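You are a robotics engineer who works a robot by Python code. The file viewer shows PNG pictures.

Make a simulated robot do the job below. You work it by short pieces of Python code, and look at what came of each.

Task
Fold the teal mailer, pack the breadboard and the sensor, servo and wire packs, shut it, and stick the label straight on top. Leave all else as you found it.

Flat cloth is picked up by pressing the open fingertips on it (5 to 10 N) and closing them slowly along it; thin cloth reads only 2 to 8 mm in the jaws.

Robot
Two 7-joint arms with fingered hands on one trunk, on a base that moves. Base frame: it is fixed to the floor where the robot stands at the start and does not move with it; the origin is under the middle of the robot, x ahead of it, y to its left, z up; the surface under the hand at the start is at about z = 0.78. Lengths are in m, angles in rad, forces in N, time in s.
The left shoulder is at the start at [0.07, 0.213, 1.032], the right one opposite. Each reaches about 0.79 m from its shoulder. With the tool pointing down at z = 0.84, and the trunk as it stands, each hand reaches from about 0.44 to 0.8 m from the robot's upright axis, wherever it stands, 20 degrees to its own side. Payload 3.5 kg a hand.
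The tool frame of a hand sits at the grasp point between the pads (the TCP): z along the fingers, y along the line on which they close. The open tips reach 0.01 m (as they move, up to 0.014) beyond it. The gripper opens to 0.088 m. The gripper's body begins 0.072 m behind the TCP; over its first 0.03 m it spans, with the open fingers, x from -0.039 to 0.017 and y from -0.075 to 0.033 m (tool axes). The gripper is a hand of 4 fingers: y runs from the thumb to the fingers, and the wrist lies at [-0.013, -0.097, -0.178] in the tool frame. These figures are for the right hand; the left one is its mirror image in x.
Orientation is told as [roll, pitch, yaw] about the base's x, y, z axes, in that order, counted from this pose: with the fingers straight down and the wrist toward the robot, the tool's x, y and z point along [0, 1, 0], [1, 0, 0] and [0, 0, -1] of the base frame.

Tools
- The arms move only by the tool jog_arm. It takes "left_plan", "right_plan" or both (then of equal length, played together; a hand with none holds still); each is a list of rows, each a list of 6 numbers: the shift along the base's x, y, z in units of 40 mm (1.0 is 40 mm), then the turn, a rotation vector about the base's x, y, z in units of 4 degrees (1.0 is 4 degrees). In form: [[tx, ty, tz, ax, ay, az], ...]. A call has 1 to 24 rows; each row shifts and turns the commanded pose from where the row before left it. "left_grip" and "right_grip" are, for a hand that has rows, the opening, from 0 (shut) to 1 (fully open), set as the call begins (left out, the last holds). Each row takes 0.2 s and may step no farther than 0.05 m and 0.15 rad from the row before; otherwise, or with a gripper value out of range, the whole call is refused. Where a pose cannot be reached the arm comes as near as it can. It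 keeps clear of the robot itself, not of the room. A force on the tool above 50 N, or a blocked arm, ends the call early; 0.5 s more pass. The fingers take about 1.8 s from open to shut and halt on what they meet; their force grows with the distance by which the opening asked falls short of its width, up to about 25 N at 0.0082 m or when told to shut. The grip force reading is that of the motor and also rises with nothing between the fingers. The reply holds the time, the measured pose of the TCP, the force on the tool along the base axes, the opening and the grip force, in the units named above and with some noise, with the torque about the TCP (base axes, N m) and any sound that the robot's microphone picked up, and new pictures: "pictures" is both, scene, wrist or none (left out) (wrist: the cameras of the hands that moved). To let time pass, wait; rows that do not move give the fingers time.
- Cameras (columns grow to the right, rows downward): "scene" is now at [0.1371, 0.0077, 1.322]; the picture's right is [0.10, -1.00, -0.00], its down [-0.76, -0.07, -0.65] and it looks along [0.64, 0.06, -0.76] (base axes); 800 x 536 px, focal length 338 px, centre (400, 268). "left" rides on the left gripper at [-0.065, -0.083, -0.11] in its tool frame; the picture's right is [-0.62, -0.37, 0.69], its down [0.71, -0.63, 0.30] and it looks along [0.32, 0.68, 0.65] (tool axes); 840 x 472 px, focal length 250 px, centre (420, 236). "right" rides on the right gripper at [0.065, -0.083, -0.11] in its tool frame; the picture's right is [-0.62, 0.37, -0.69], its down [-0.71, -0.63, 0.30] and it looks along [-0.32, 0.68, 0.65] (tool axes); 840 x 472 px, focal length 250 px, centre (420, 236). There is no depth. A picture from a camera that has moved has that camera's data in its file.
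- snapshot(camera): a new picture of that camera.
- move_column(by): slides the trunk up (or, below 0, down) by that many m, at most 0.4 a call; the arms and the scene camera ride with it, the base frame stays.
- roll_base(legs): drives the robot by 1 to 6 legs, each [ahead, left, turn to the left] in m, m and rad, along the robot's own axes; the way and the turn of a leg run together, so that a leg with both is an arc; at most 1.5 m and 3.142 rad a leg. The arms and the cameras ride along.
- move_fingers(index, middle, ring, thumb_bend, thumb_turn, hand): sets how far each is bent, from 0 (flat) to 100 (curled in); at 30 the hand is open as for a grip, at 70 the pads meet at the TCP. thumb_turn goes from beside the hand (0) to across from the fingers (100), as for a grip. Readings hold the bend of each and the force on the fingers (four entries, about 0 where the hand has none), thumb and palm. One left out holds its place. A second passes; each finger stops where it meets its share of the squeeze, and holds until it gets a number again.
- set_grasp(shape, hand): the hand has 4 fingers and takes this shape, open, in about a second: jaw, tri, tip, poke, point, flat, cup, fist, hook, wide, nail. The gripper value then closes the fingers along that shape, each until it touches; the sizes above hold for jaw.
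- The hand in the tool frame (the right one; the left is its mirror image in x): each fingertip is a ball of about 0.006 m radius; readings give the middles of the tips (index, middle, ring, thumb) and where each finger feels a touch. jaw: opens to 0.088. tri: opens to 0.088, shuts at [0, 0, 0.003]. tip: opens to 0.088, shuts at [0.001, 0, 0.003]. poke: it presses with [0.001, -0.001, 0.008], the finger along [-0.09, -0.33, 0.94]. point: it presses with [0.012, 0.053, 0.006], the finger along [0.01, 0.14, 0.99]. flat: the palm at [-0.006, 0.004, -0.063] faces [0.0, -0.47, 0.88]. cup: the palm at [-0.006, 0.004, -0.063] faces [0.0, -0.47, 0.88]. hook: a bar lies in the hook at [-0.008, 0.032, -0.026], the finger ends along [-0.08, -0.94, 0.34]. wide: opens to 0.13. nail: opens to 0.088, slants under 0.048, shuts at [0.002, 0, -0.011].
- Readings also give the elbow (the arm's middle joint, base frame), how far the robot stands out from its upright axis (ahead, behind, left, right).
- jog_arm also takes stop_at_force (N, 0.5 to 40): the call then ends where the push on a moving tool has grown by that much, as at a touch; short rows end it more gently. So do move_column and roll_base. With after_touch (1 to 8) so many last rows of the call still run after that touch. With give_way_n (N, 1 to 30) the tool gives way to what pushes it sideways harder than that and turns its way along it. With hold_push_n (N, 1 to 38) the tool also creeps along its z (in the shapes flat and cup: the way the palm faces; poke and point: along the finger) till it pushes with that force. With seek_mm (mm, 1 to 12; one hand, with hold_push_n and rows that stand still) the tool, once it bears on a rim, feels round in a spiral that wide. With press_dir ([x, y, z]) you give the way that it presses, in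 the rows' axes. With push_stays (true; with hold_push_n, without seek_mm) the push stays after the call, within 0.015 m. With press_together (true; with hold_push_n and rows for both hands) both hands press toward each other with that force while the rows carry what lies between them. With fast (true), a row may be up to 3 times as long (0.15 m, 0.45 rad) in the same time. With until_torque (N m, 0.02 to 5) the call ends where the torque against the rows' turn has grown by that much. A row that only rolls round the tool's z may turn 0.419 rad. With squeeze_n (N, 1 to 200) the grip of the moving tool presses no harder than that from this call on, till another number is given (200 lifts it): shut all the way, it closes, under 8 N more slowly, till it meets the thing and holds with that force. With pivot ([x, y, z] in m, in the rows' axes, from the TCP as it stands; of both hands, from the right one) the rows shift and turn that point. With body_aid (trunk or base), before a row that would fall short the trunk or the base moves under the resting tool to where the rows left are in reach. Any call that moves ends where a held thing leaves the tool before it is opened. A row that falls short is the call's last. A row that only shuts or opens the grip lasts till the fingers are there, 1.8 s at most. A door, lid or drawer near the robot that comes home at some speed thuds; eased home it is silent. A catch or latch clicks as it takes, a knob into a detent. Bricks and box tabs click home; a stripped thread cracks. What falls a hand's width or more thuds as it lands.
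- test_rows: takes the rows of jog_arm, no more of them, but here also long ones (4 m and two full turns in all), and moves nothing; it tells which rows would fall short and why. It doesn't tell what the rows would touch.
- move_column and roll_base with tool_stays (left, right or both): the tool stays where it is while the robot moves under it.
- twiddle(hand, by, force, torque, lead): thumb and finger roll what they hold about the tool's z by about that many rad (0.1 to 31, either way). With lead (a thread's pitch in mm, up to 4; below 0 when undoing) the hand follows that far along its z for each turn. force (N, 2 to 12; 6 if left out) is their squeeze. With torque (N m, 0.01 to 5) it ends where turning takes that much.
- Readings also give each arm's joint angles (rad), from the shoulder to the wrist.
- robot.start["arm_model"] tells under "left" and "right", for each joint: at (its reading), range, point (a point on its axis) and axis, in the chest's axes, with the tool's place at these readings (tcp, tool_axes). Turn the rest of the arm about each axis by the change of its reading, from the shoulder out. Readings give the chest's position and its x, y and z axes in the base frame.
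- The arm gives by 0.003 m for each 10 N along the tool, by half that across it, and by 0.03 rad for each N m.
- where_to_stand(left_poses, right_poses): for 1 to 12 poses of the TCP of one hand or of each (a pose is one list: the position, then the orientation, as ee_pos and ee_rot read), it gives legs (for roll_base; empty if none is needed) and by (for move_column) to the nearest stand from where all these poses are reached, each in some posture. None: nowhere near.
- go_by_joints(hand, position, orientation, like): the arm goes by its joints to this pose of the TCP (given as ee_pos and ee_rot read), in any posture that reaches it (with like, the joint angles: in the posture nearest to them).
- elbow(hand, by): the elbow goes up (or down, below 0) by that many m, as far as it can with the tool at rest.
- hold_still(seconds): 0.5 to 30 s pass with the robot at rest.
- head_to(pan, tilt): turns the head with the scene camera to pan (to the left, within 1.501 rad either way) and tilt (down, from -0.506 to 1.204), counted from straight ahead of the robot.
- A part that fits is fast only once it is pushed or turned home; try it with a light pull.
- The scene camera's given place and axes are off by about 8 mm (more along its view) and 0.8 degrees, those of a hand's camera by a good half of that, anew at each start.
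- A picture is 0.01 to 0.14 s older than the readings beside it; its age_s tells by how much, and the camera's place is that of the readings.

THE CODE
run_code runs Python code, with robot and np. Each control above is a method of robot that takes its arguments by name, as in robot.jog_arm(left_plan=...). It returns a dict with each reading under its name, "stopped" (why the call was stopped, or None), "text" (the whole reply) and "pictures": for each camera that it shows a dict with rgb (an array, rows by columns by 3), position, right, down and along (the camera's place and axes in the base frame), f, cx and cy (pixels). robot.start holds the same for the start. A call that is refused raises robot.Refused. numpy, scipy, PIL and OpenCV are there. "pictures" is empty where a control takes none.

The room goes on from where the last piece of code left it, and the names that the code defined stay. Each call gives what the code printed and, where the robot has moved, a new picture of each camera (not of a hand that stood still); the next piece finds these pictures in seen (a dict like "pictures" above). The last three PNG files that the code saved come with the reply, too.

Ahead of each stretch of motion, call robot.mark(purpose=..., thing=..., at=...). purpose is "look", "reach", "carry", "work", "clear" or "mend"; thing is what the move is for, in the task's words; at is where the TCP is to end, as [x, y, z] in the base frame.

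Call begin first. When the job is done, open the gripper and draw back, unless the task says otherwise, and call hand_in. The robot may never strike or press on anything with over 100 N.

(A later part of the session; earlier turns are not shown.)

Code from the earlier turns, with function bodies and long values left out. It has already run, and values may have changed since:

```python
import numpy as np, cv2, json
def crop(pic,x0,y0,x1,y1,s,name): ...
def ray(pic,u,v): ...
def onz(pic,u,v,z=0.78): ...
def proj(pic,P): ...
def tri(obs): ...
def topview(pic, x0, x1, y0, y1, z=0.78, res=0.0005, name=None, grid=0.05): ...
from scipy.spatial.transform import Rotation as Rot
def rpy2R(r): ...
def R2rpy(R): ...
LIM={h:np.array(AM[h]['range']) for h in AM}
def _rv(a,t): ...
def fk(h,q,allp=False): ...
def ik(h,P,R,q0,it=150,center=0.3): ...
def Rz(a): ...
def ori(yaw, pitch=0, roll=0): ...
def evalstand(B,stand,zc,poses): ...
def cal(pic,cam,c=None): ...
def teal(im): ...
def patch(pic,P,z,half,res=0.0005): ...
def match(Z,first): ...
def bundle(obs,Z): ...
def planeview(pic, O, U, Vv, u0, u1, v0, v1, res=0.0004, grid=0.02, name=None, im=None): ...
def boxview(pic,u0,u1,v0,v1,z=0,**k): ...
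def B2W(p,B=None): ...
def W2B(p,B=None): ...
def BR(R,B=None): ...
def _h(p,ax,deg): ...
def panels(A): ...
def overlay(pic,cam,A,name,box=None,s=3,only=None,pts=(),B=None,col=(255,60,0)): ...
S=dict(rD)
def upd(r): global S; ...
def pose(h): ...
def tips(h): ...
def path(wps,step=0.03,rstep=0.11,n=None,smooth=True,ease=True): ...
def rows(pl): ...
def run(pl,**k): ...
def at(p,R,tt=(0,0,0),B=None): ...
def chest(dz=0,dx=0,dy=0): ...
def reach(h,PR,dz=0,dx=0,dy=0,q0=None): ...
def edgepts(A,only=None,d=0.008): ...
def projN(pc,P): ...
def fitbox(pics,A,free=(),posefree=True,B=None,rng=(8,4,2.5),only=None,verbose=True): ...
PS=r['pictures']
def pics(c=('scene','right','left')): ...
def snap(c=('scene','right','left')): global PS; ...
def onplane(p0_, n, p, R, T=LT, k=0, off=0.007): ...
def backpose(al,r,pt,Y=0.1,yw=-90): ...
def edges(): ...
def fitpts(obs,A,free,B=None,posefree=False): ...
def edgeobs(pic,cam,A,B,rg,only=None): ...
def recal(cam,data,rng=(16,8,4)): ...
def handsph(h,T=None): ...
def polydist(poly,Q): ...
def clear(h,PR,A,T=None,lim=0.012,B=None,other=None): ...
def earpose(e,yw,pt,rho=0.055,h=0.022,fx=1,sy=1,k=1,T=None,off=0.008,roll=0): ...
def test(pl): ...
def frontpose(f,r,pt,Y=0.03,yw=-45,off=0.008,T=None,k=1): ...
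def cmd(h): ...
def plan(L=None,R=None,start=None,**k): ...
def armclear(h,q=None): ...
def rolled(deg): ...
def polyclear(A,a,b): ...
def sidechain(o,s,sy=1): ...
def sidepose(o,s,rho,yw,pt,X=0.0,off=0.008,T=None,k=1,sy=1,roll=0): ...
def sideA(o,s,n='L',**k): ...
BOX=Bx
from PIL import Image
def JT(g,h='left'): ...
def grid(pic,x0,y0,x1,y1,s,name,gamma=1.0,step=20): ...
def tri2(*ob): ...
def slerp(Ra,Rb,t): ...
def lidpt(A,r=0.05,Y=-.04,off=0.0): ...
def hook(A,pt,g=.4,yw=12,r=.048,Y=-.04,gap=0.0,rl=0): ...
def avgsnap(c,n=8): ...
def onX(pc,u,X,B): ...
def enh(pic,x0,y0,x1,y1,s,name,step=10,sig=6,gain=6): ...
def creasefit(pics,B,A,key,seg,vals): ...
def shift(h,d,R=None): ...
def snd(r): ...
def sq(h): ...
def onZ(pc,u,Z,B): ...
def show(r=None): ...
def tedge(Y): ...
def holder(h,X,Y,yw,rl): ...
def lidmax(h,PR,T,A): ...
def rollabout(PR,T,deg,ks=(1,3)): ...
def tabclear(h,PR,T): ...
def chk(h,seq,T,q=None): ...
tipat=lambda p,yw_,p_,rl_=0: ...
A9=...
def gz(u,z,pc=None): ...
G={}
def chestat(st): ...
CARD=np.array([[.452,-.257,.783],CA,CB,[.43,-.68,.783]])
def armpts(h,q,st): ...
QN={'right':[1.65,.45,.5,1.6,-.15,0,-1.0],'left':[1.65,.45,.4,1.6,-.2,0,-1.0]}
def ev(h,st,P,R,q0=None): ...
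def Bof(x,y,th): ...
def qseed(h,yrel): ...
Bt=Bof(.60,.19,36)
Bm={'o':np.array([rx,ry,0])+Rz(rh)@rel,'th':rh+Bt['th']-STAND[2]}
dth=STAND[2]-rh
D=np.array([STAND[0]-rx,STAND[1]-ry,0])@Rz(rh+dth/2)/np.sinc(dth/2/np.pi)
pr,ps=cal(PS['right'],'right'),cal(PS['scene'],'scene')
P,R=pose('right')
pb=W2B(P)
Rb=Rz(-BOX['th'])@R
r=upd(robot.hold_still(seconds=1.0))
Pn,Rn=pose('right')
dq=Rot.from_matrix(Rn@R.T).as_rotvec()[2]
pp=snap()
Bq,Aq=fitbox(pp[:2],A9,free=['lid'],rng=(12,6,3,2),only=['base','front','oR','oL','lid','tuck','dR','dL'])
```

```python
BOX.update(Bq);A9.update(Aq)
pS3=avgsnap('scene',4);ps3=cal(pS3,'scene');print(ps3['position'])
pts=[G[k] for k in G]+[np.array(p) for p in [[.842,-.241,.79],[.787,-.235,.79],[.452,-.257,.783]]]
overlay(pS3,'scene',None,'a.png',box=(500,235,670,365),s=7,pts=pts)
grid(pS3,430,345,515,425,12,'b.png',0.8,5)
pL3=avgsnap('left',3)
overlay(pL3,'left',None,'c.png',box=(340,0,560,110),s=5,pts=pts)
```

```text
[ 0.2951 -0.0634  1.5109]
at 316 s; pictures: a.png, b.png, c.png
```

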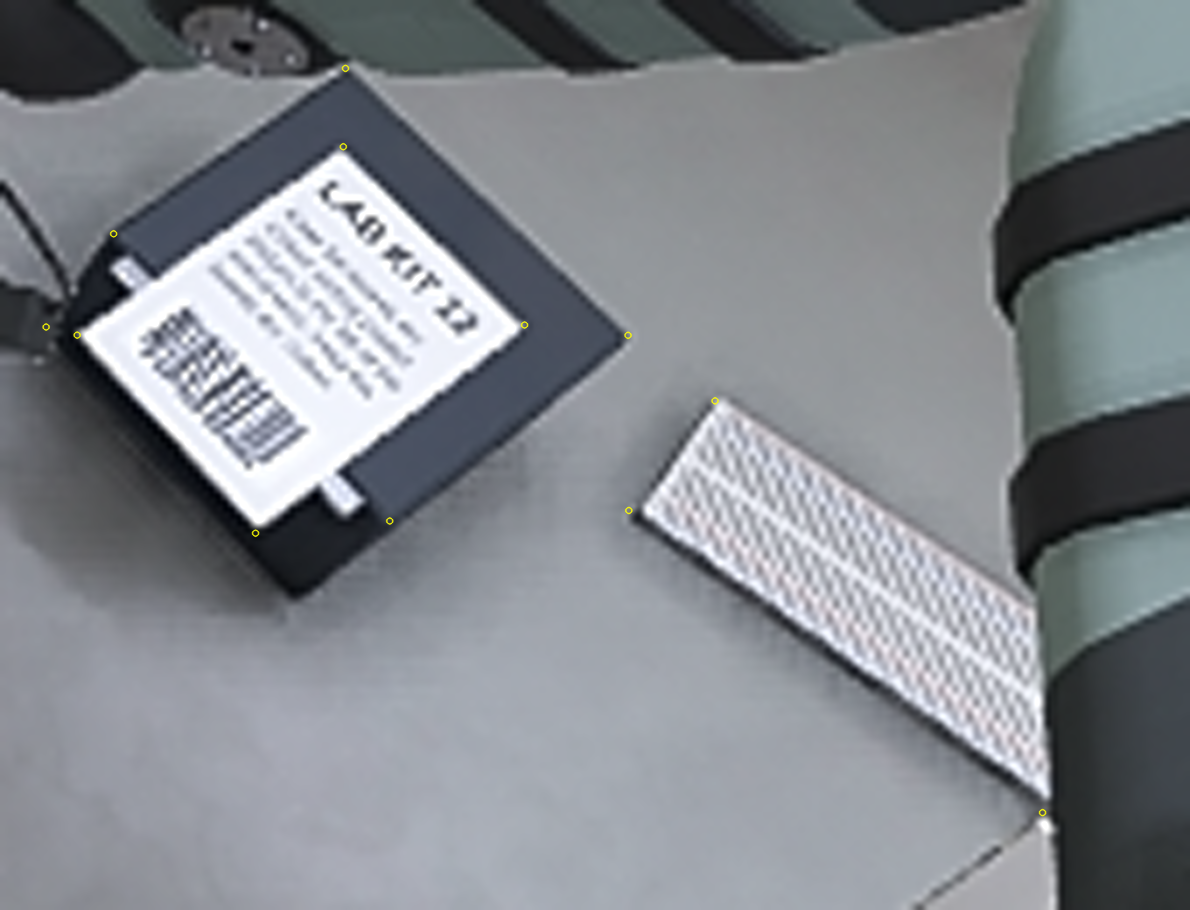

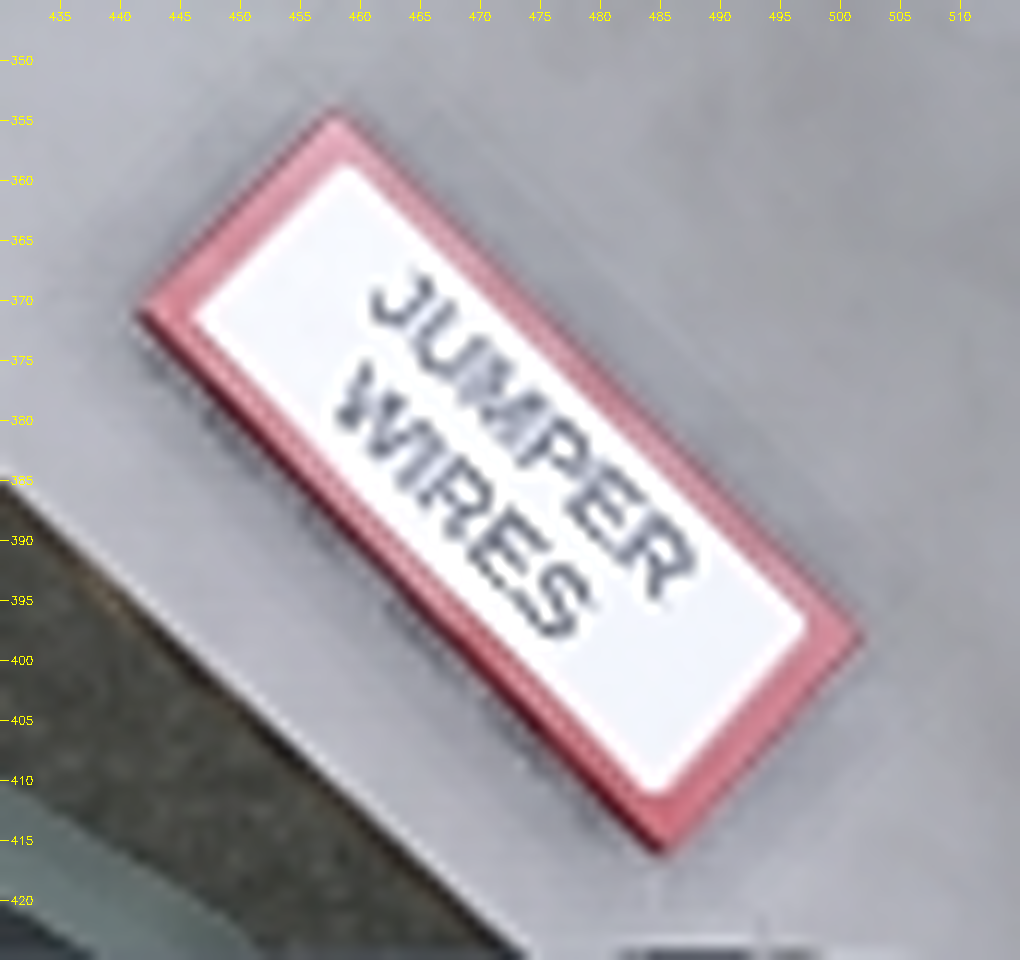

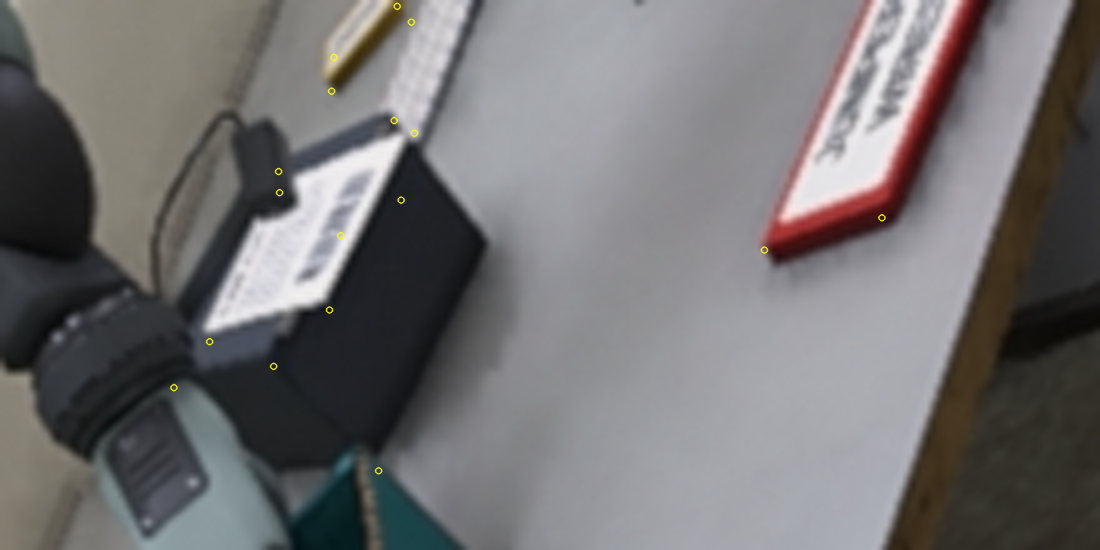

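```python
pp=snap()
Image.fromarray(cv2.resize(PS['scene']['rgb'],None,fx=1.6,fy=1.6,interpolation=cv2.INTER_CUBIC)).save('a.png')
Image.fromarray(PS['right']['rgb']).save('b.png')
Image.fromarray(PS['left']['rgb']).save('c.png')
```

```text
at 319 s; pictures: a.png, b.png, c.png
```

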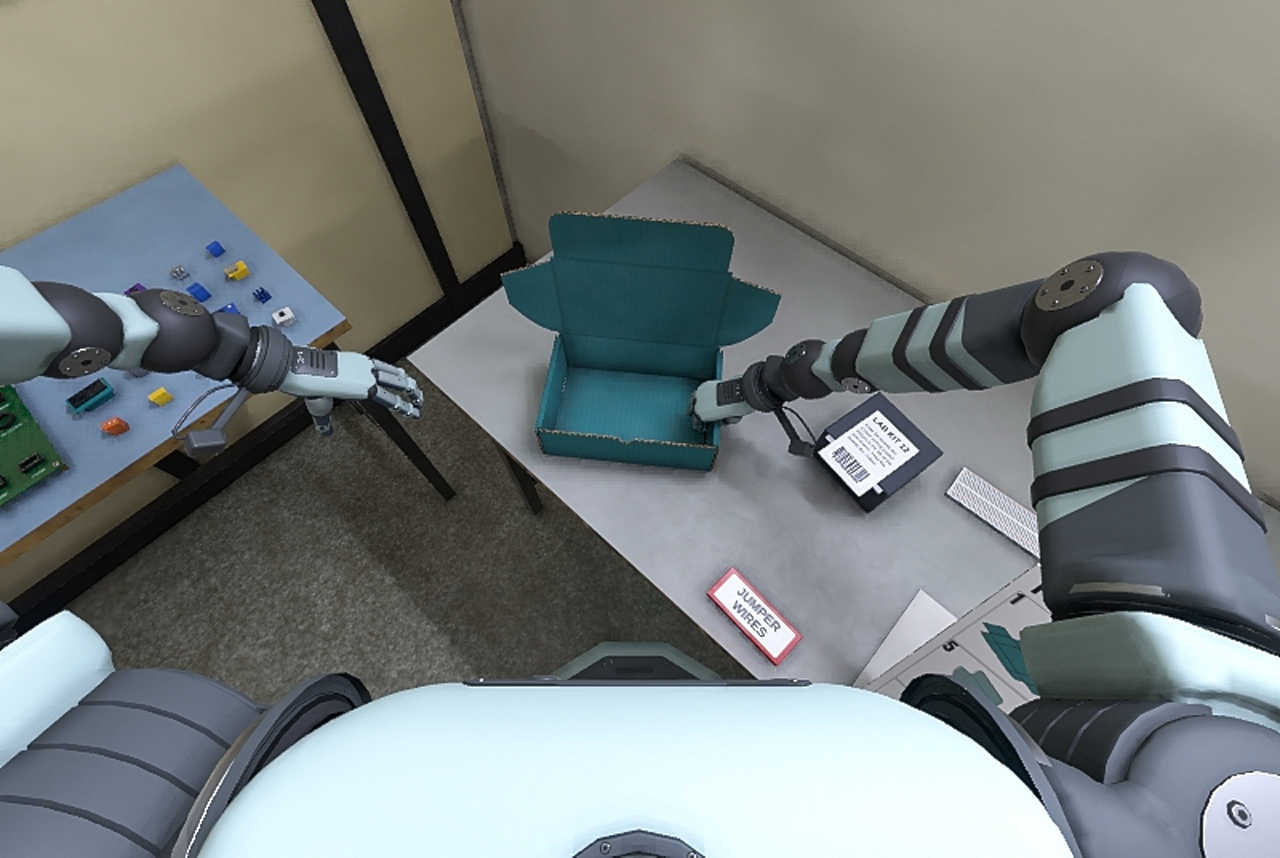

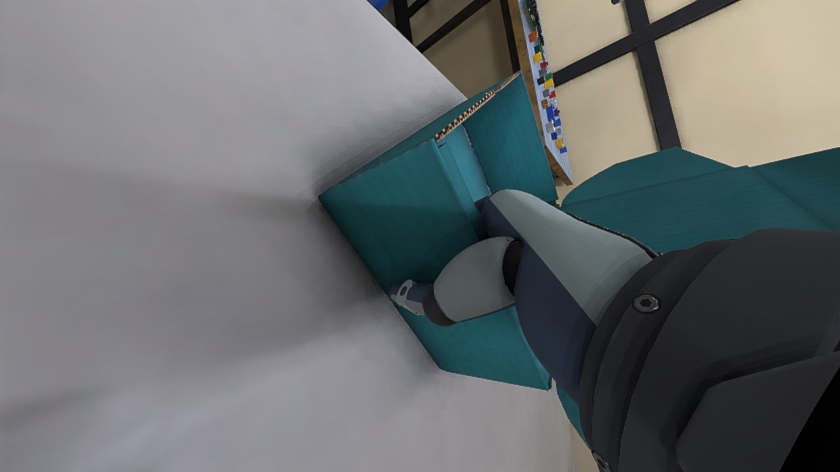

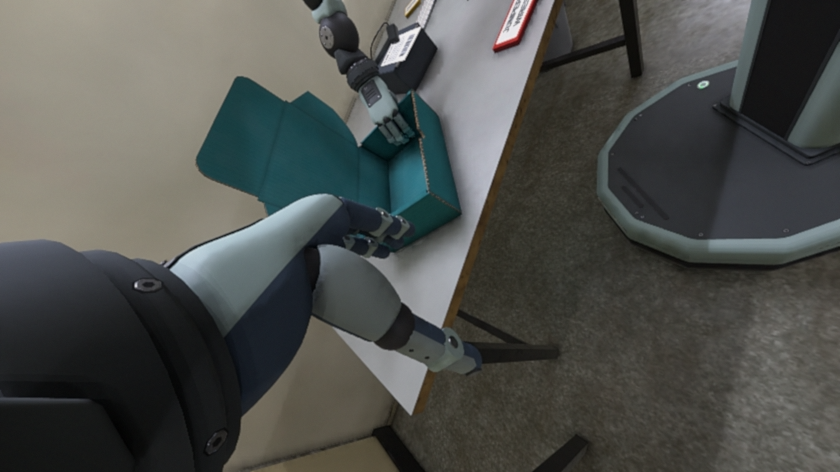

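```python
def stand():
    x,y,hd=S['robot x, y, heading'];return (S['chest position'][0]-.003,S['chest position'][1]+.002,np.degrees(hd),S['chest position'][2])
def simu(h,wps,q=None,every=3,T=None,A=None,**k):
    q=np.array(S[h+'_joint angles']) if q is None else q
    pl=path(wps,**k);st=stand()
    for i,(P,R) in enumerate(pl):
        m,dc,body,q=ev(h,st,P,R,q)
        if i%every==0 or i==len(pl)-1:
            Q,_=armpts(h,q,st)
            N,C,Rr=handsph(h,T);Qh=P+C@R.T;dh=(polydist(CARD,Qh)-Rr).min()
            dd=(dispdist(Qh)-Rr).min()
            print(i,P.round(3),'m%.2f card %.3f hand-card %.3f disp %.3f body %.2f'%(m,dc,dh,dd,body),'el',Q[7].round(2),q.round(2),clear(h,(P,R),A or A9,T=T))
    return q
def dispdist(Q):
    c=np.array([0.748,-0.120,0.818]);L=(Q-c)@Rz(np.radians(-16));return np.linalg.norm(np.maximum(np.abs(L)-[.072,.060,.038],0),axis=1)
P0,R0r=pose('right')
w=[(P0,R0r),(P0+[0,0,.05],R0r),(P0+[0.005,-0.015,.11],ori(120,0,-5)),(np.array([0.745,-0.11,0.96]),ori(62)),(np.array([0.81,-0.321,0.90]),ori(-3)),(np.array([0.81,-0.321,0.79]),ori(-3))]
q=simu('right',w,T=JT(.6,'right'))
```

```text
0 [0.662 0.083 0.802] m0.79 card 0.142 hand-card 0.228 disp 0.052 body 0.21 el [ 0.67 -0.17  1.22] [ 1.59  0.39  0.49  1.42 -0.16 -0.25 -1.92] palm/sR:-4 palm/iR:-4 palm/oR:-1 thb/oR:4 thb/sR:4 palm/eFR:4 tip0/base:8
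3 [0.663 0.08  0.876] m0.86 card 0.176 hand-card 0.215 disp 0.092 body 0.21 el [ 0.67 -0.19  1.29] [ 1.82  0.46  0.48  1.61 -0.08 -0.26 -1.84] 
6 [0.675 0.049 0.927] m0.71 card 0.179 hand-card 0.188 disp 0.084 body 0.22 el [ 0.67 -0.24  1.32] [ 2.    0.61  0.47  1.8   0.02 -0.19 -1.65] 
9 [ 0.7   -0.005  0.947] m0.55 card 0.153 hand-card 0.152 disp 0.080 body 0.23 el [ 0.67 -0.3   1.34] [ 2.16  0.81  0.38  1.97  0.1  -0.04 -1.5 ] 
12 [ 0.729 -0.07   0.958] m0.45 card 0.126 hand-card 0.118 disp 0.091 body 0.24 el [ 0.65 -0.37  1.33] [ 2.35  1.03  0.25  2.06  0.22  0.07 -1.39] 
15 [ 0.753 -0.131  0.959] m0.41 card 0.101 hand-card 0.094 disp 0.092 body 0.25 el [ 0.62 -0.45  1.27] [ 2.47  1.42  0.36  2.11  0.61  0.23 -1.35] 
18 [ 0.777 -0.207  0.951] m0.43 card 0.070 hand-card 0.068 disp 0.083 body 0.26 el [ 0.56 -0.5   1.19] [ 2.47  1.81  0.6   2.09  0.95  0.4  -1.37] 
21 [ 0.798 -0.28   0.933] m0.49 card 0.048 hand-card 0.069 disp 0.096 body 0.27 el [ 0.53 -0.51  1.16] [ 2.33  1.95  0.77  2.02  0.97  0.53 -1.31] 
24 [ 0.81  -0.319  0.907] m0.54 card 0.032 hand-card 0.077 disp 0.125 body 0.27 el [ 0.52 -0.51  1.16] [ 2.34  1.97  0.69  1.96  0.93  0.7  -1.11] 
27 [ 0.81  -0.321  0.842] m0.54 card 0.000 hand-card 0.071 disp 0.106 body 0.27 el [ 0.53 -0.51  1.15] [ 2.42  1.93  0.33  1.84  0.6   0.74 -1.17] 
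29 [ 0.81  -0.321  0.79 ] m0.35 card -0.034 hand-card 0.091 disp 0.069 body 0.26 el [ 0.53 -0.49  1.12] [ 2.61  2.    0.04  1.7   0.39  0.72 -1.34]
at 319 s; pictures: none, as the robot has not moved
```

```python
print(LIM['right'],QN)
def family(h,st,P,R,n=40,seed=0):
    rs=np.random.RandomState(seed);c,C_=chestat(st);lo,hi=LIM[h].T;out=[]
    for i in range(n):
        q0=lo+(hi-lo)*rs.rand(7) if i%2 else np.array(QN[h])+rs.randn(7)*.7
        q,e,m=ik(h,C_.T@(P-c),C_.T@R,np.clip(q0,lo,hi),it=60,center=0.0)
        if e<2e-3:
            Q,Rr=armpts(h,q,st);dc=(polydist(CARD,Q)-Rr).min();out.append((dc,m,Q[7],q))
    return sorted(out,key=lambda z:-z[0])
st=stand();print(st)
for nm,P,y in [('bb',[.81,-.321,.79],-3),('sensor',[.846,-.557,.79],-19),('servo',[.903,-.421,.79],24)]:
    print(nm)
    for dc,m,el,q in family('right',st,np.array(P),ori(y),60)[:14]: print('  card %.3f m %.2f'%(dc,m),el.round(2),q.round(2))
```

```text
[[-1.1519  2.9671]
 [-0.4014  2.5656]
 [-2.5656  2.5656]
 [ 0.0349  2.5133]
 [-1.4661  1.4661]
 [-2.0071  2.0071]
 [-3.002   3.002 ]] {'right': [1.65, 0.45, 0.5, 1.6, -0.15, 0, -1.0], 'left': [1.65, 0.45, 0.4, 1.6, -0.2, 0, -1.0]}
(0.2014, -0.1374, np.float64(38.846538509869816), 1.2423)
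bb
  card 0.054 m 0.80 [ 0.68 -0.29  1.26] [ 1.77  0.75 -0.31  1.71 -0.2   0.64 -0.07]
  card 0.054 m 0.80 [ 0.69 -0.28  1.26] [ 1.75  0.69 -0.35  1.71 -0.23  0.64 -0.01]
  card 0.054 m 0.80 [ 0.69 -0.28  1.26] [ 1.75  0.69 -0.35  1.71 -0.24  0.64 -0.  ]
  card 0.054 m 0.80 [ 0.69 -0.27  1.25] [ 1.74  0.67 -0.37  1.71 -0.24  0.65  0.02]
  card 0.054 m 0.80 [ 0.69 -0.26  1.25] [ 1.73  0.64 -0.39  1.71 -0.26  0.65  0.05]
  card 0.054 m 0.80 [ 0.69 -0.26  1.25] [ 1.72  0.64 -0.39  1.71 -0.26  0.65  0.06]
  card 0.053 m 0.80 [ 0.69 -0.25  1.25] [ 1.71  0.61 -0.41  1.71 -0.27  0.66  0.08]
  card 0.053 m 0.80 [ 0.69 -0.24  1.25] [ 1.69  0.58 -0.44  1.71 -0.29  0.67  0.13]
  card 0.052 m 0.80 [ 0.69 -0.23  1.24] [ 1.67  0.54 -0.47  1.71 -0.31  0.67  0.17]
  card 0.052 m 0.80 [ 0.67 -0.35  1.26] [ 1.84  0.95 -0.15  1.72 -0.1   0.62 -0.28]
  card 0.052 m 0.81 [ 0.68 -0.23  1.24] [ 1.66  0.51 -0.5   1.71 -0.33  0.68  0.21]
  card 0.051 m 0.80 [ 0.67 -0.35  1.26] [ 1.84  0.97 -0.14  1.72 -0.09  0.62 -0.3 ]
  card 0.051 m 0.81 [ 0.68 -0.22  1.24] [ 1.65  0.49 -0.51  1.71 -0.33  0.68  0.23]
  card 0.050 m 0.81 [ 0.68 -0.21  1.23] [ 1.63  0.46 -0.54  1.71 -0.35  0.69  0.27]
sensor
  card 0.062 m 0.98 [ 0.66 -0.38  1.19] [ 1.4   1.04 -0.46  1.07 -0.49  0.3   0.25]
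  card 0.062 m 1.01 [ 0.65 -0.39  1.2 ] [ 1.44  1.09 -0.41  1.08 -0.46  0.27  0.17]
  card 0.062 m 1.03 [ 0.65 -0.4   1.2 ] [ 1.45  1.11 -0.38  1.08 -0.44  0.26  0.13]
  card 0.062 m 1.04 [ 0.65 -0.4   1.2 ] [ 1.47  1.13 -0.36  1.08 -0.43  0.25  0.1 ]
  card 0.061 m 0.94 [ 0.66 -0.37  1.19] [ 1.35  0.99 -0.53  1.06 -0.52  0.35  0.35]
  card 0.061 m 0.94 [ 0.66 -0.37  1.18] [ 1.34  0.98 -0.55  1.06 -0.53  0.35  0.37]
  card 0.061 m 1.06 [ 0.64 -0.41  1.21] [ 1.5   1.17 -0.3   1.09 -0.39  0.22  0.01]
  card 0.061 m 1.06 [ 0.64 -0.41  1.21] [ 1.51  1.18 -0.29  1.09 -0.38  0.22 -0.  ]
  card 0.061 m 1.06 [ 0.64 -0.41  1.21] [ 1.51  1.18 -0.29  1.09 -0.38  0.22 -0.  ]
  card 0.061 m 0.92 [ 0.66 -0.36  1.18] [ 1.31  0.95 -0.59  1.06 -0.55  0.38  0.44]
  card 0.058 m 0.89 [ 0.66 -0.36  1.17] [ 1.27  0.91 -0.65  1.05 -0.57  0.42  0.52]
  card 0.058 m 1.07 [ 0.63 -0.43  1.21] [ 1.56  1.25 -0.2   1.1  -0.32  0.18 -0.13]
  card 0.056 m 0.88 [ 0.66 -0.35  1.16] [ 1.24  0.87 -0.69  1.05 -0.59  0.45  0.59]
  card 0.055 m 0.88 [ 0.66 -0.35  1.16] [ 1.23  0.87 -0.7   1.05 -0.59  0.46  0.61]
servo
  card 0.072 m 0.80 [ 0.65 -0.4   1.18] [ 1.31  1.14  0.09  0.84 -0.62 -0.11 -0.61]
  card 0.072 m 0.80 [ 0.65 -0.4   1.18] [ 1.31  1.14  0.09  0.84 -0.62 -0.11 -0.61]
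  card 0.072 m 0.78 [ 0.65 -0.39  1.18] [ 1.3   1.11  0.01  0.82 -0.66 -0.08 -0.54]
  card 0.072 m 0.82 [ 0.64 -0.4   1.18] [ 1.31  1.17  0.17  0.85 -0.57 -0.14 -0.68]
  card 0.072 m 0.78 [ 0.65 -0.39  1.18] [ 1.3   1.1  -0.01  0.81 -0.68 -0.06 -0.52]
  card 0.071 m 0.82 [ 0.64 -0.41  1.18] [ 1.31  1.17  0.19  0.86 -0.55 -0.15 -0.7 ]
  card 0.071 m 0.77 [ 0.65 -0.39  1.18] [ 1.3   1.09 -0.03  0.81 -0.69 -0.06 -0.5 ]
  card 0.071 m 0.83 [ 0.64 -0.41  1.19] [ 1.3   1.19  0.24  0.87 -0.53 -0.16 -0.73]
  card 0.071 m 0.76 [ 0.65 -0.39  1.18] [ 1.29  1.08 -0.06  0.8  -0.71 -0.04 -0.46]
  card 0.071 m 0.84 [ 0.64 -0.41  1.19] [ 1.3   1.2   0.27  0.87 -0.51 -0.17 -0.76]
  card 0.071 m 0.74 [ 0.65 -0.39  1.18] [ 1.29  1.07 -0.09  0.79 -0.72 -0.02 -0.44]
  card 0.071 m 0.84 [ 0.64 -0.41  1.19] [ 1.3   1.2   0.27  0.87 -0.5  -0.17 -0.76]
  card 0.071 m 0.84 [ 0.64 -0.41  1.19] [ 1.29  1.21  0.31  0.88 -0.48 -0.18 -0.79]
  card 0.070 m 0.71 [ 0.65 -0.38  1.17] [ 1.28  1.04 -0.15  0.78 -0.75  0.01 -0.38]
at 319 s; pictures: none, as the robot has not moved
```

```python
P0,R0r=pose('right')
robot.mark(purpose='carry',thing='teal mailer',at=(P0+[0,0,-.0025]).tolist())
run(plan(R=[(P0+[0,0,-.0025],R0r)],n=1))
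robot.mark(purpose='clear',thing='teal mailer',at=(P0+[0.005,-0.015,.11]).tolist())
run({'right_plan':[[0]*6]},right_grip=0.45)
P1,R1=pose('right')
w=[(P1+[0,0,.05],R1),(P1+[0.005,-0.015,.11],ori(120,0,-5))]
w2=[(np.array([0.745,-0.11,0.955]),ori(62)),(np.array([0.805,-0.30,0.92]),ori(0))]
pl=plan(R=w+w2);print(len(pl['right_plan']));test(pl)
```

```text
t 319.5 stopped: None
  left B [-0.1353  0.2902  0.1755] F [ 0.   0.  -0.4] w 0.0814 ff [0.0, 0.1, 0.1, 0.0, 0.0, 0.0] q [ 2.41  0.78 -0.14  1.88 -0.19 -0.55 -1.83]
  right B [-0.0114 -0.1174  0.0196] F [-0.4 -0.6  3. ] w 0.0073 ff [8.0, 5.0, 1.0, 0.0, 14.4, 0.0] q [ 1.6   0.39  0.48  1.43 -0.16 -0.24 -1.93]
t 322.0 stopped: None left_mean force: [0.05, -0.05, -0.12] right_mean force: [-0.02, -0.03, 0.68]
  left B [-0.135   0.2903  0.1754] F [0.1 0.1 0.5] w 0.0814 ff [0.0, 0.0, 0.0, 0.1, 0.0, 0.0] q [ 2.41  0.78 -0.14  1.88 -0.19 -0.55 -1.83]
  right B [-0.0139 -0.1155  0.0174] F [-0.5  0.4 -0.2] w 0.0399 ff [0.0, 0.1, 0.0, 0.0, 0.0, 0.1] q [ 1.6   0.39  0.48  1.44 -0.16 -0.23 -1.93]
25
25 rows: ok
at 322 s; pictures: scene, right
```

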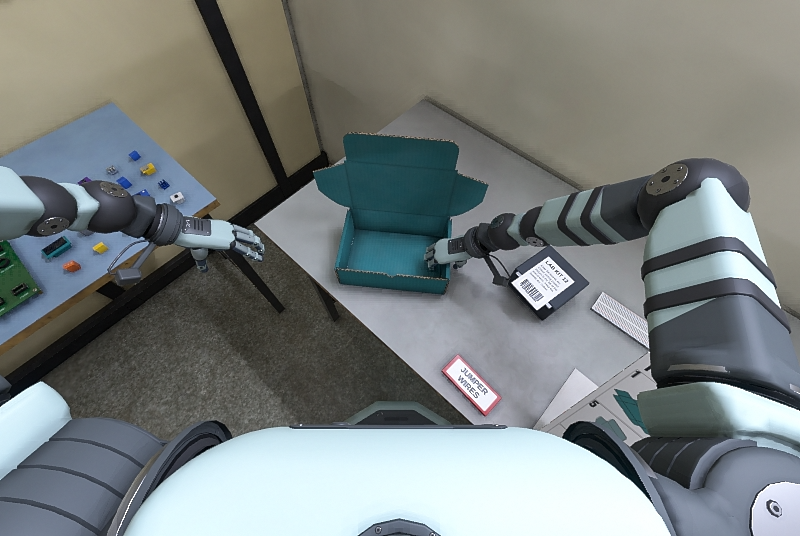

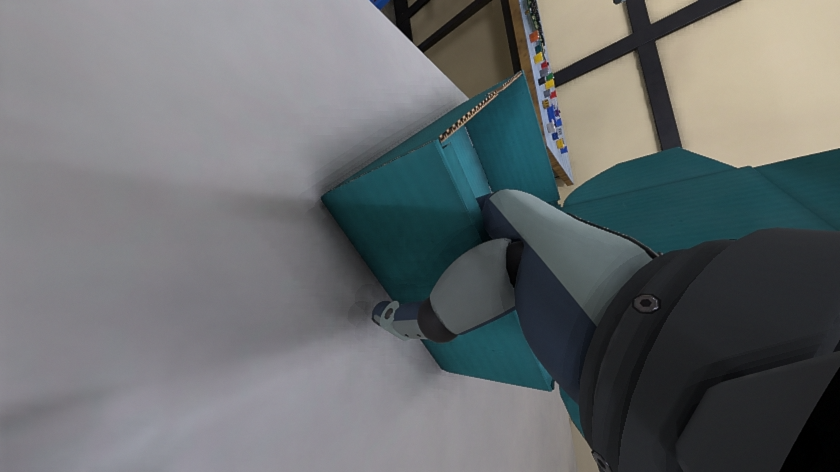

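```python
rw=pl['right_plan']
run({'right_plan':rw[:12]},pictures='both'); pL1=S['pictures']
robot.mark(purpose='reach',thing='breadboard',at=[0.81,-0.321,0.79])
run({'right_plan':rw[12:]},right_grip=0.92); print(S['right_elbow'])
q=np.array(S['right_joint angles']);Q,Rr=armpts('right',q,stand());print((polydist(CARD,Q)-Rr).min())
Image.fromarray(pL1['right']['rgb']).save('a.png')
```

```text
t 327.2 stopped: None
  left B [-0.1346  0.2899  0.1754] F [ 0.6 -0.7  0. ] w 0.0814 ff [0.0, 0.1, 0.0, 0.0, 0.0, 0.1] q [ 2.41  0.78 -0.14  1.87 -0.19 -0.55 -1.82]
  right B [-0.0358 -0.2784  0.1691] F [-0.3  0.2 -0.2] w 0.0399 ff [0.0, 0.1, 0.1, 0.0, 0.1, 0.0] q [ 2.33  1.01  0.26  2.06  0.21  0.07 -1.4 ]
t 331.0 stopped: None
  left B [-0.1356  0.2897  0.1772] F [ 0.6  0.1 -0.5] w 0.0814 ff [0.0, 0.0, 0.1, 0.1, 0.1, 0.0] q [ 2.41  0.78 -0.14  1.87 -0.19 -0.55 -1.82]
  right B [-0.0999 -0.5164  0.137 ] F [ 0.3  0.5 -0.5] w 0.0813 ff [0.1, 0.0, 0.1, 0.0, 0.1, 0.1] q [ 2.63  0.95 -0.5   2.07  0.17  0.52 -0.4 ]
[0.625, -0.3959, 1.3696]
0.07499240954741596
at 331 s; pictures: scene, right, a.png
```

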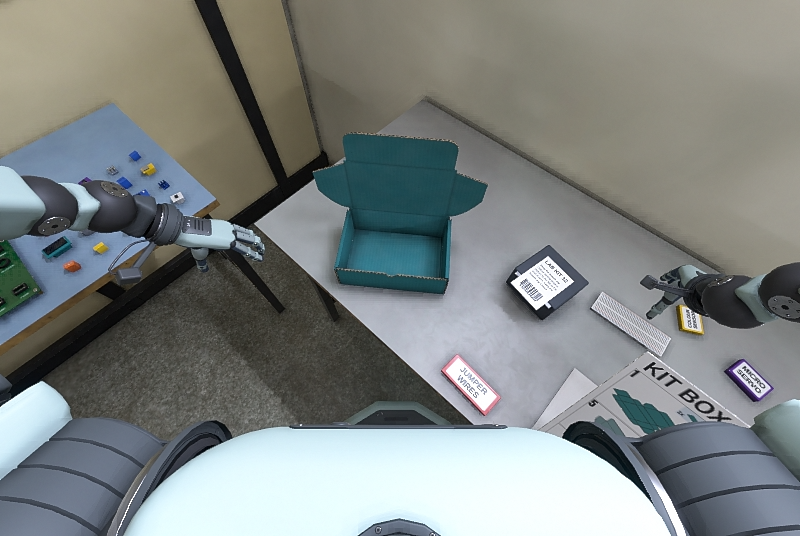

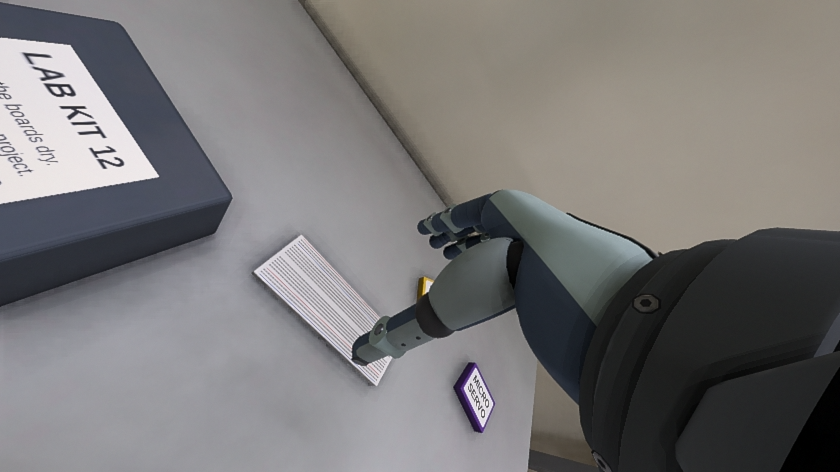

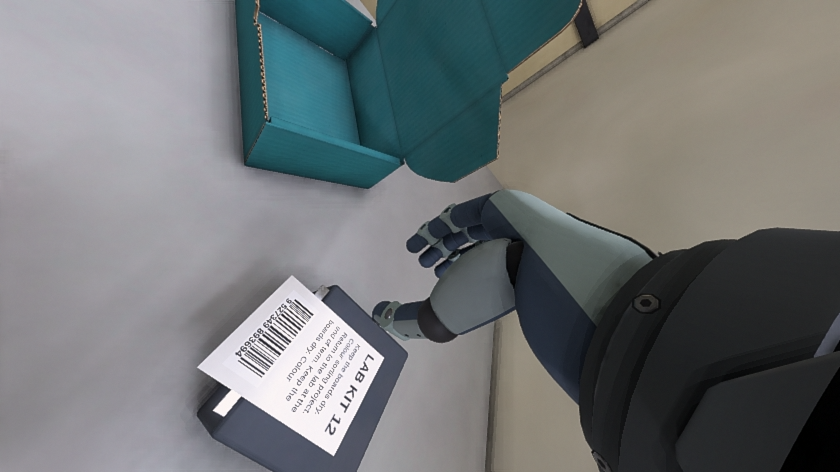

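```python
pS4=avgsnap('scene',6);pR4=avgsnap('right',6);ps4=cal(pS4,'scene');pr4=cal(pR4,'right')
grid(pS4,580,270,800,420,6,'a.png',step=10)
grid(pR4,240,220,520,445,4,'b.png',step=10)
BOX,A9=fitbox([('scene',pS4),('right',pL1['right'])],A9,free=('lid','tuck','dL','dR'),only=['front','lid','tuck','dL','dR','oL','oR','back'])
print(BOX,A9)
overlay(pS4,'scene',A9,'c.png',box=(300,120,500,310),s=5)
```

```text
fit: shift [-0.0002  0.0014] turn 0.17 {'lid': 4.0, 'tuck': 1.4, 'dL': 3.7, 'dR': 0.4} med 0.52 {'front': 72, 'back': 14, 'lid': 6, 'tuck': 45, 'dL': 25, 'oL': 33, 'dR': 50, 'oR': 65}
{'o': array([0.6077, 0.1884, 0.7828]), 'th': np.float64(0.5750526233089741)} {'front': 90, 'back': 87, 'lid': np.float64(4.031985785433782), 'tuck': np.float64(1.3989598958091172), 'eFL': 90, 'eFR': 90, 'eBL': 90, 'eBR': 90, 'dL': np.float64(3.7385850646393144), 'dR': np.float64(0.3959257552294173), 'oL': 90, 'oR': 90, 'sL': 90, 'sR': 90, 'iL': 90, 'iR': 90}
at 335 s; pictures: a.png, b.png, c.png
```

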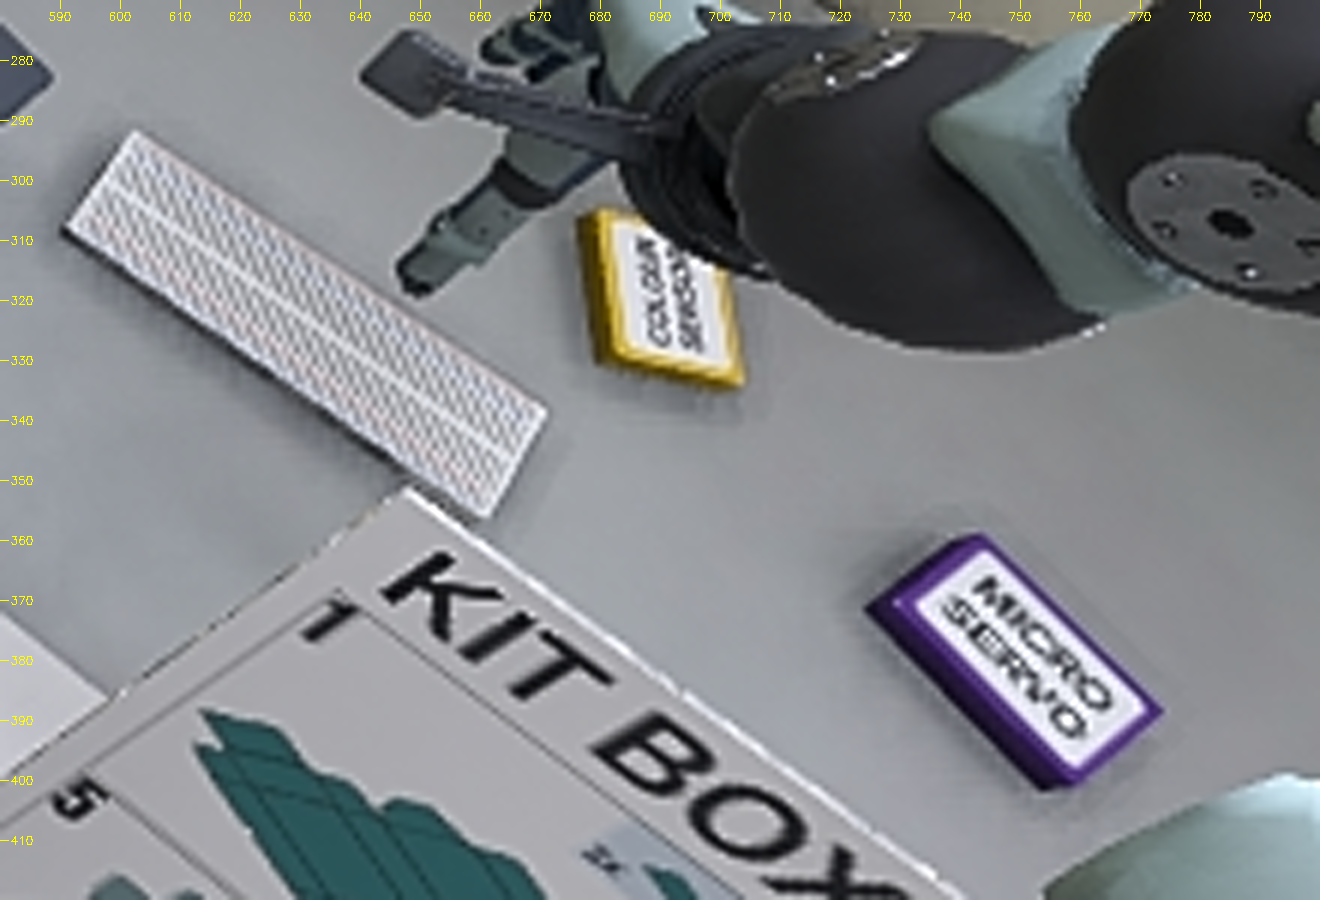

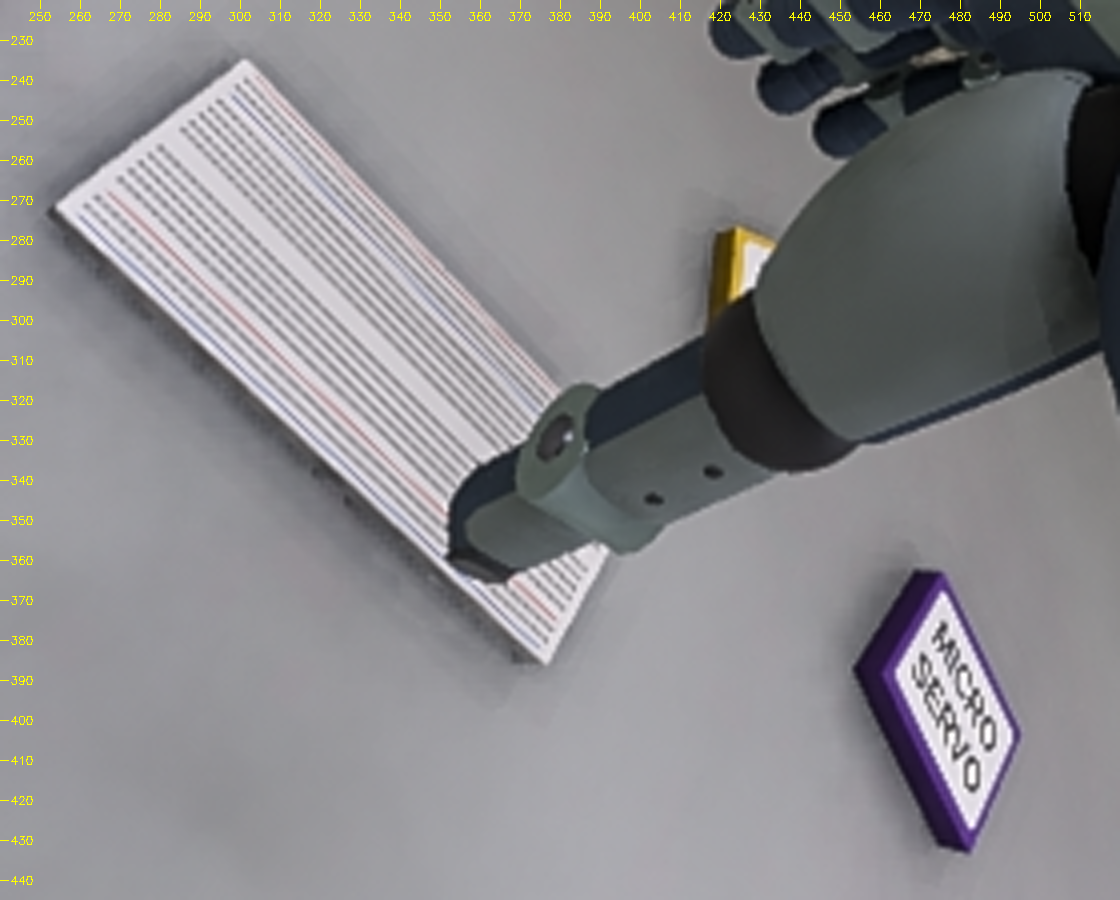

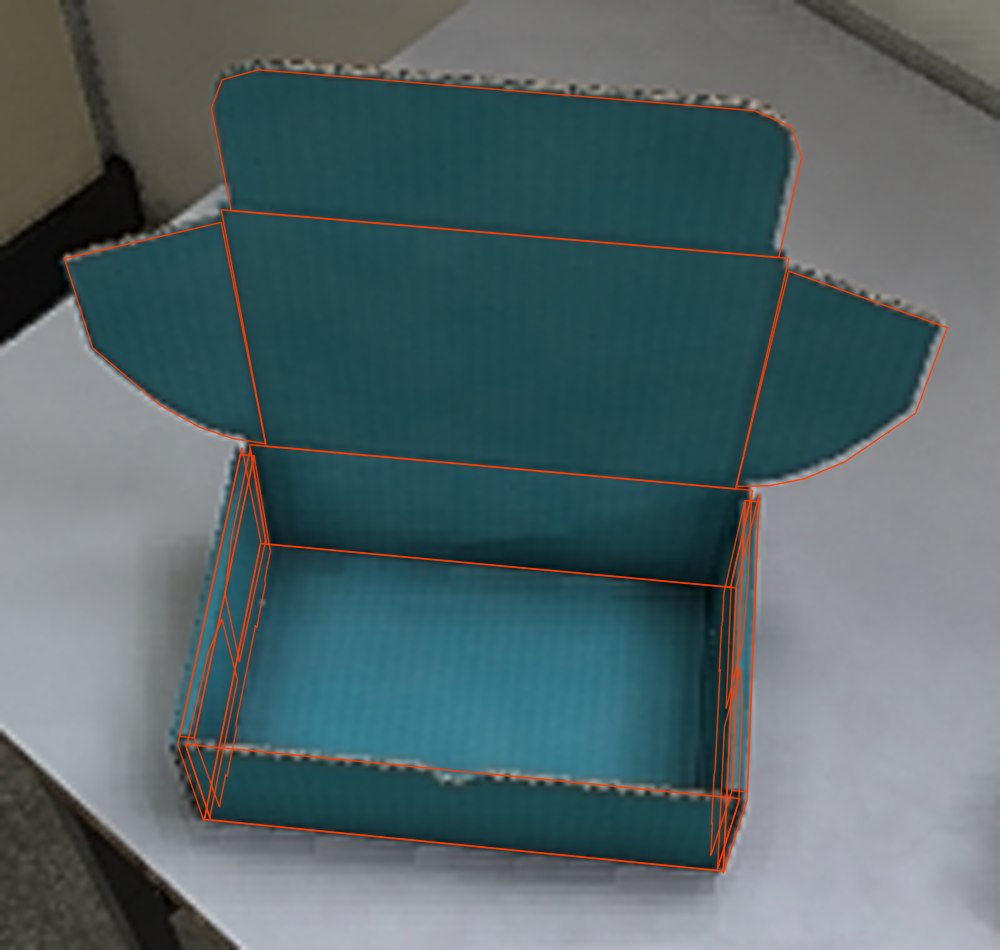

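```python
def sp(x,y): return (580+x/6,270+y/6)
def rp(x,y): return (240+x/4,220+y/4)
for n,a,b in [('bb FL',(136,130),(246,59)),('bb NL',(64,228),(54,206)),('bb NR',(487,518),(547,664)),('servo FL',(981,534),(942,572)),('servo NL',(895,601),(884,671)),('servo NR',(1076,787),(969,853)),('servo FR',(1164,711),(1021,738)),('servo NLfoot',(865,607),(854,667)),('sensor far left',(597,209),(737,227))]:
    P,e=tri2((ps4,sp(*a)),(pr4,rp(*b)));print(n,P.round(4),round(e,4))
print('bb',[gz(sp(*u),.790,ps4) for u in [(136,130),(548,410),(487,518),(64,228)]])
print('bb hand',[gz(rp(*u),.790,pr4) for u in [(246,59),(547,664),(54,206)]])
print('sensor',[gz(sp(*u),.793,ps4) for u in [(597,209),(614,352),(744,380)]])
grid(pS4,325,200,465,300,9,'a.png',gamma=0.6,step=10)
pLf=avgsnap('left',5);grid(pLf,340,70,480,240,6,'b.png',gamma=0.6)
```

```text
bb FL [ 0.8432 -0.2419  0.7917] 0.0003
bb NL [ 0.7909 -0.2384  0.7861] 0.0003
bb NR [ 0.7793 -0.4013  0.7913] 0.0
servo FL [ 0.8818 -0.538   0.7961] 0.0005
servo NL [ 0.8381 -0.5207  0.7958] 0.0005
servo NR [ 0.8119 -0.5847  0.7955] 0.0002
servo FR [ 0.8551 -0.6004  0.798 ] 0.0
servo NLfoot [ 0.8384 -0.5207  0.7832] 0.0002
sensor far left [ 0.9232 -0.3929  0.7931] 0.0004
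bb [array([ 0.844, -0.242,  0.79 ]), array([ 0.834, -0.406,  0.79 ]), array([ 0.78 , -0.402,  0.79 ]), array([ 0.788, -0.238,  0.79 ])]
bb hand [array([ 0.844, -0.242,  0.79 ]), array([ 0.78 , -0.402,  0.79 ]), array([ 0.79 , -0.238,  0.79 ])]
sensor [array([ 0.923, -0.393,  0.793]), array([ 0.869, -0.416,  0.793]), array([ 0.889, -0.457,  0.793])]
at 338 s; pictures: a.png, b.png
```

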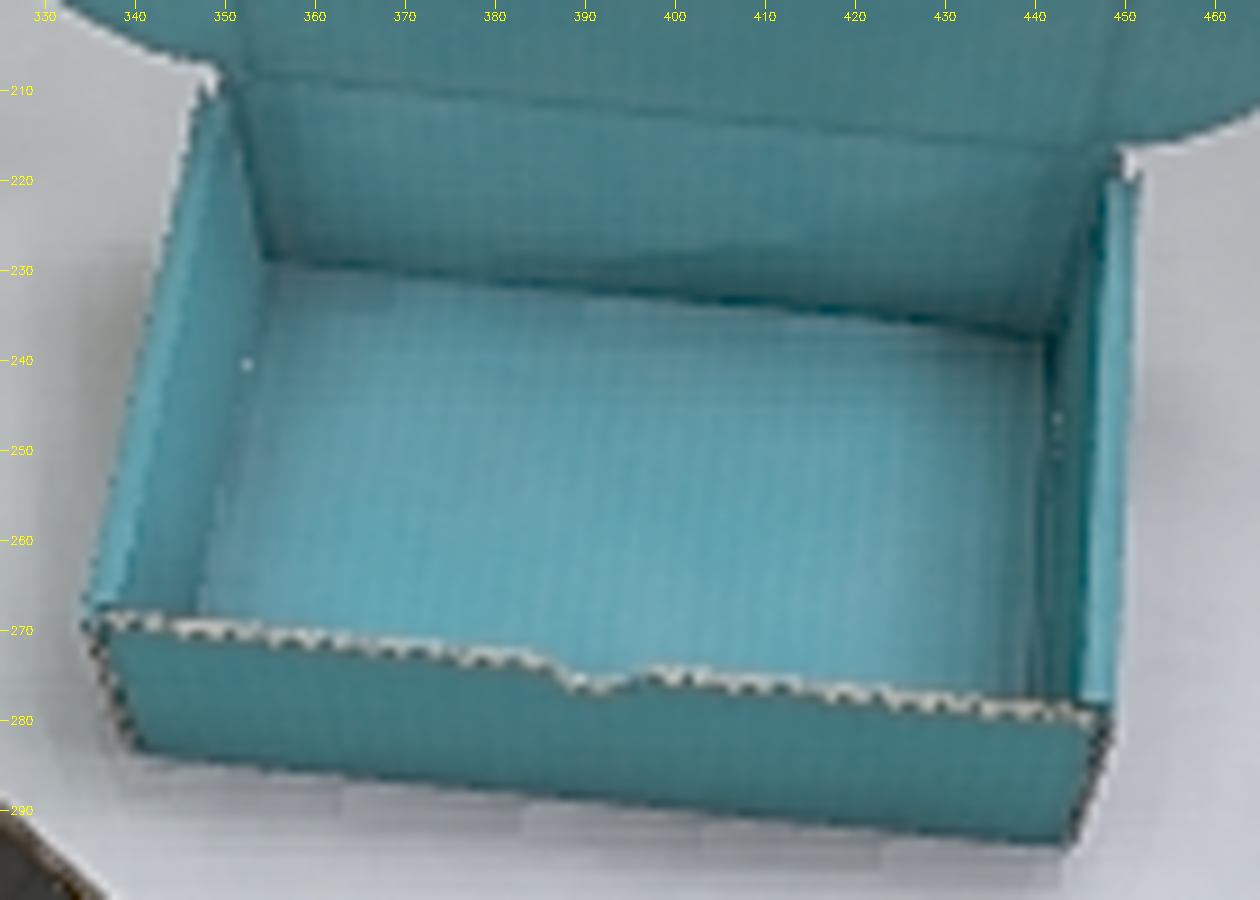

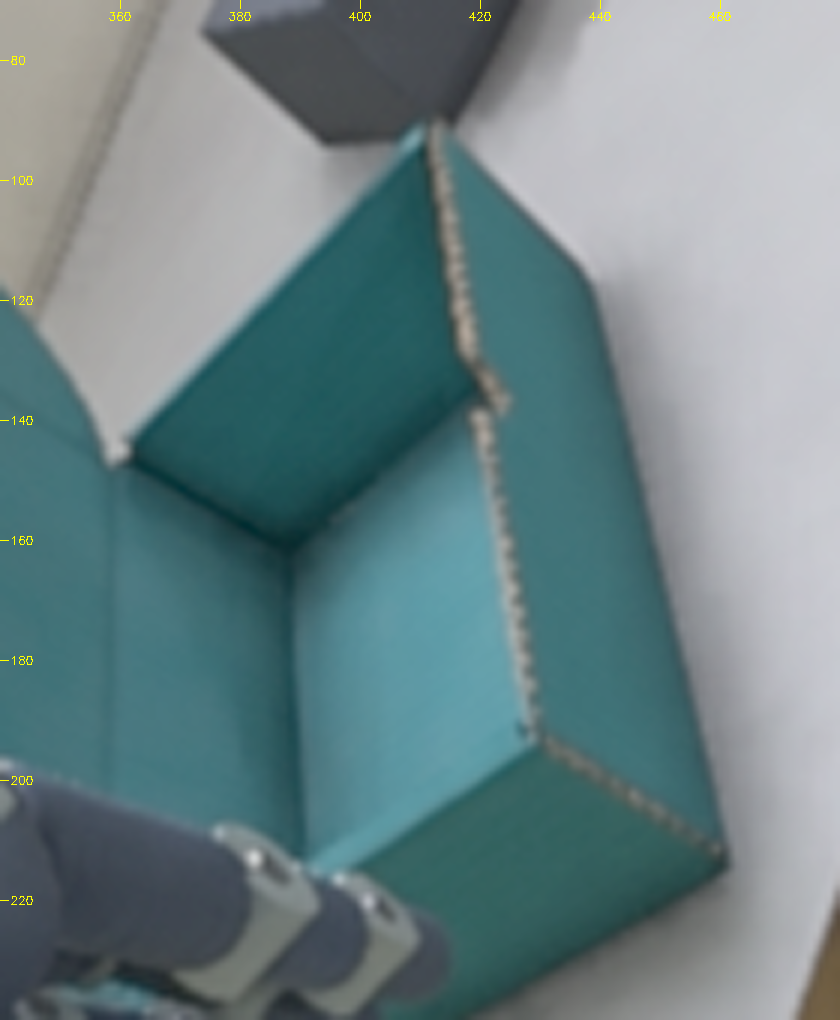

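```python
IT={'bb':(np.array([0.8118,-0.322]),-3.3),'sensor':(np.array([0.906,-0.425]),23),'servo':(np.array([0.8467,-0.561]),-21.5)}
def gpose(n,z,dx=0.003):
    c,y=IT[n];R=ori(y);return (np.r_[c,z]+R[:,0]*dx,R)
def cardclr(h='right'):
    q=np.array(S[h+'_joint angles']);Q,Rr=armpts(h,q,stand());return (polydist(CARD,Q)-Rr).min().round(3)
g=gpose('bb',0.7928)
robot.mark(purpose='reach',thing='breadboard',at=g[0].tolist())
pl=plan(R=[gpose('bb',0.85),g],step=0.025)
run(pl,right_grip=0.92);print(S['right_elbow'],cardclr(),tips('right').round(4))
```

```text
t 340.3 stopped: None
  left B [-0.1343  0.2887  0.1772] F [ 0.1  0.5 -0.9] w 0.0814 ff [0.1, 0.1, 0.0, 0.0, 0.0, 0.0] q [ 2.42  0.77 -0.14  1.88 -0.18 -0.55 -1.82]
  right B [-0.1028 -0.538   0.0101] F [ 0.3 -0.6 -1.2] w 0.0813 ff [0.0, 0.1, 0.0, 0.0, 0.1, 0.0] q [ 1.91  1.17  0.02  1.73  0.03  0.61 -0.5 ]
[0.653, -0.4005, 1.2504] 0.048 [[ 0.8598 -0.3158  0.7899]
 [ 0.8607 -0.331   0.7888]
 [ 0.8595 -0.3438  0.7927]
 [ 0.7673 -0.3159  0.792 ]]
at 340 s; pictures: scene, right
```

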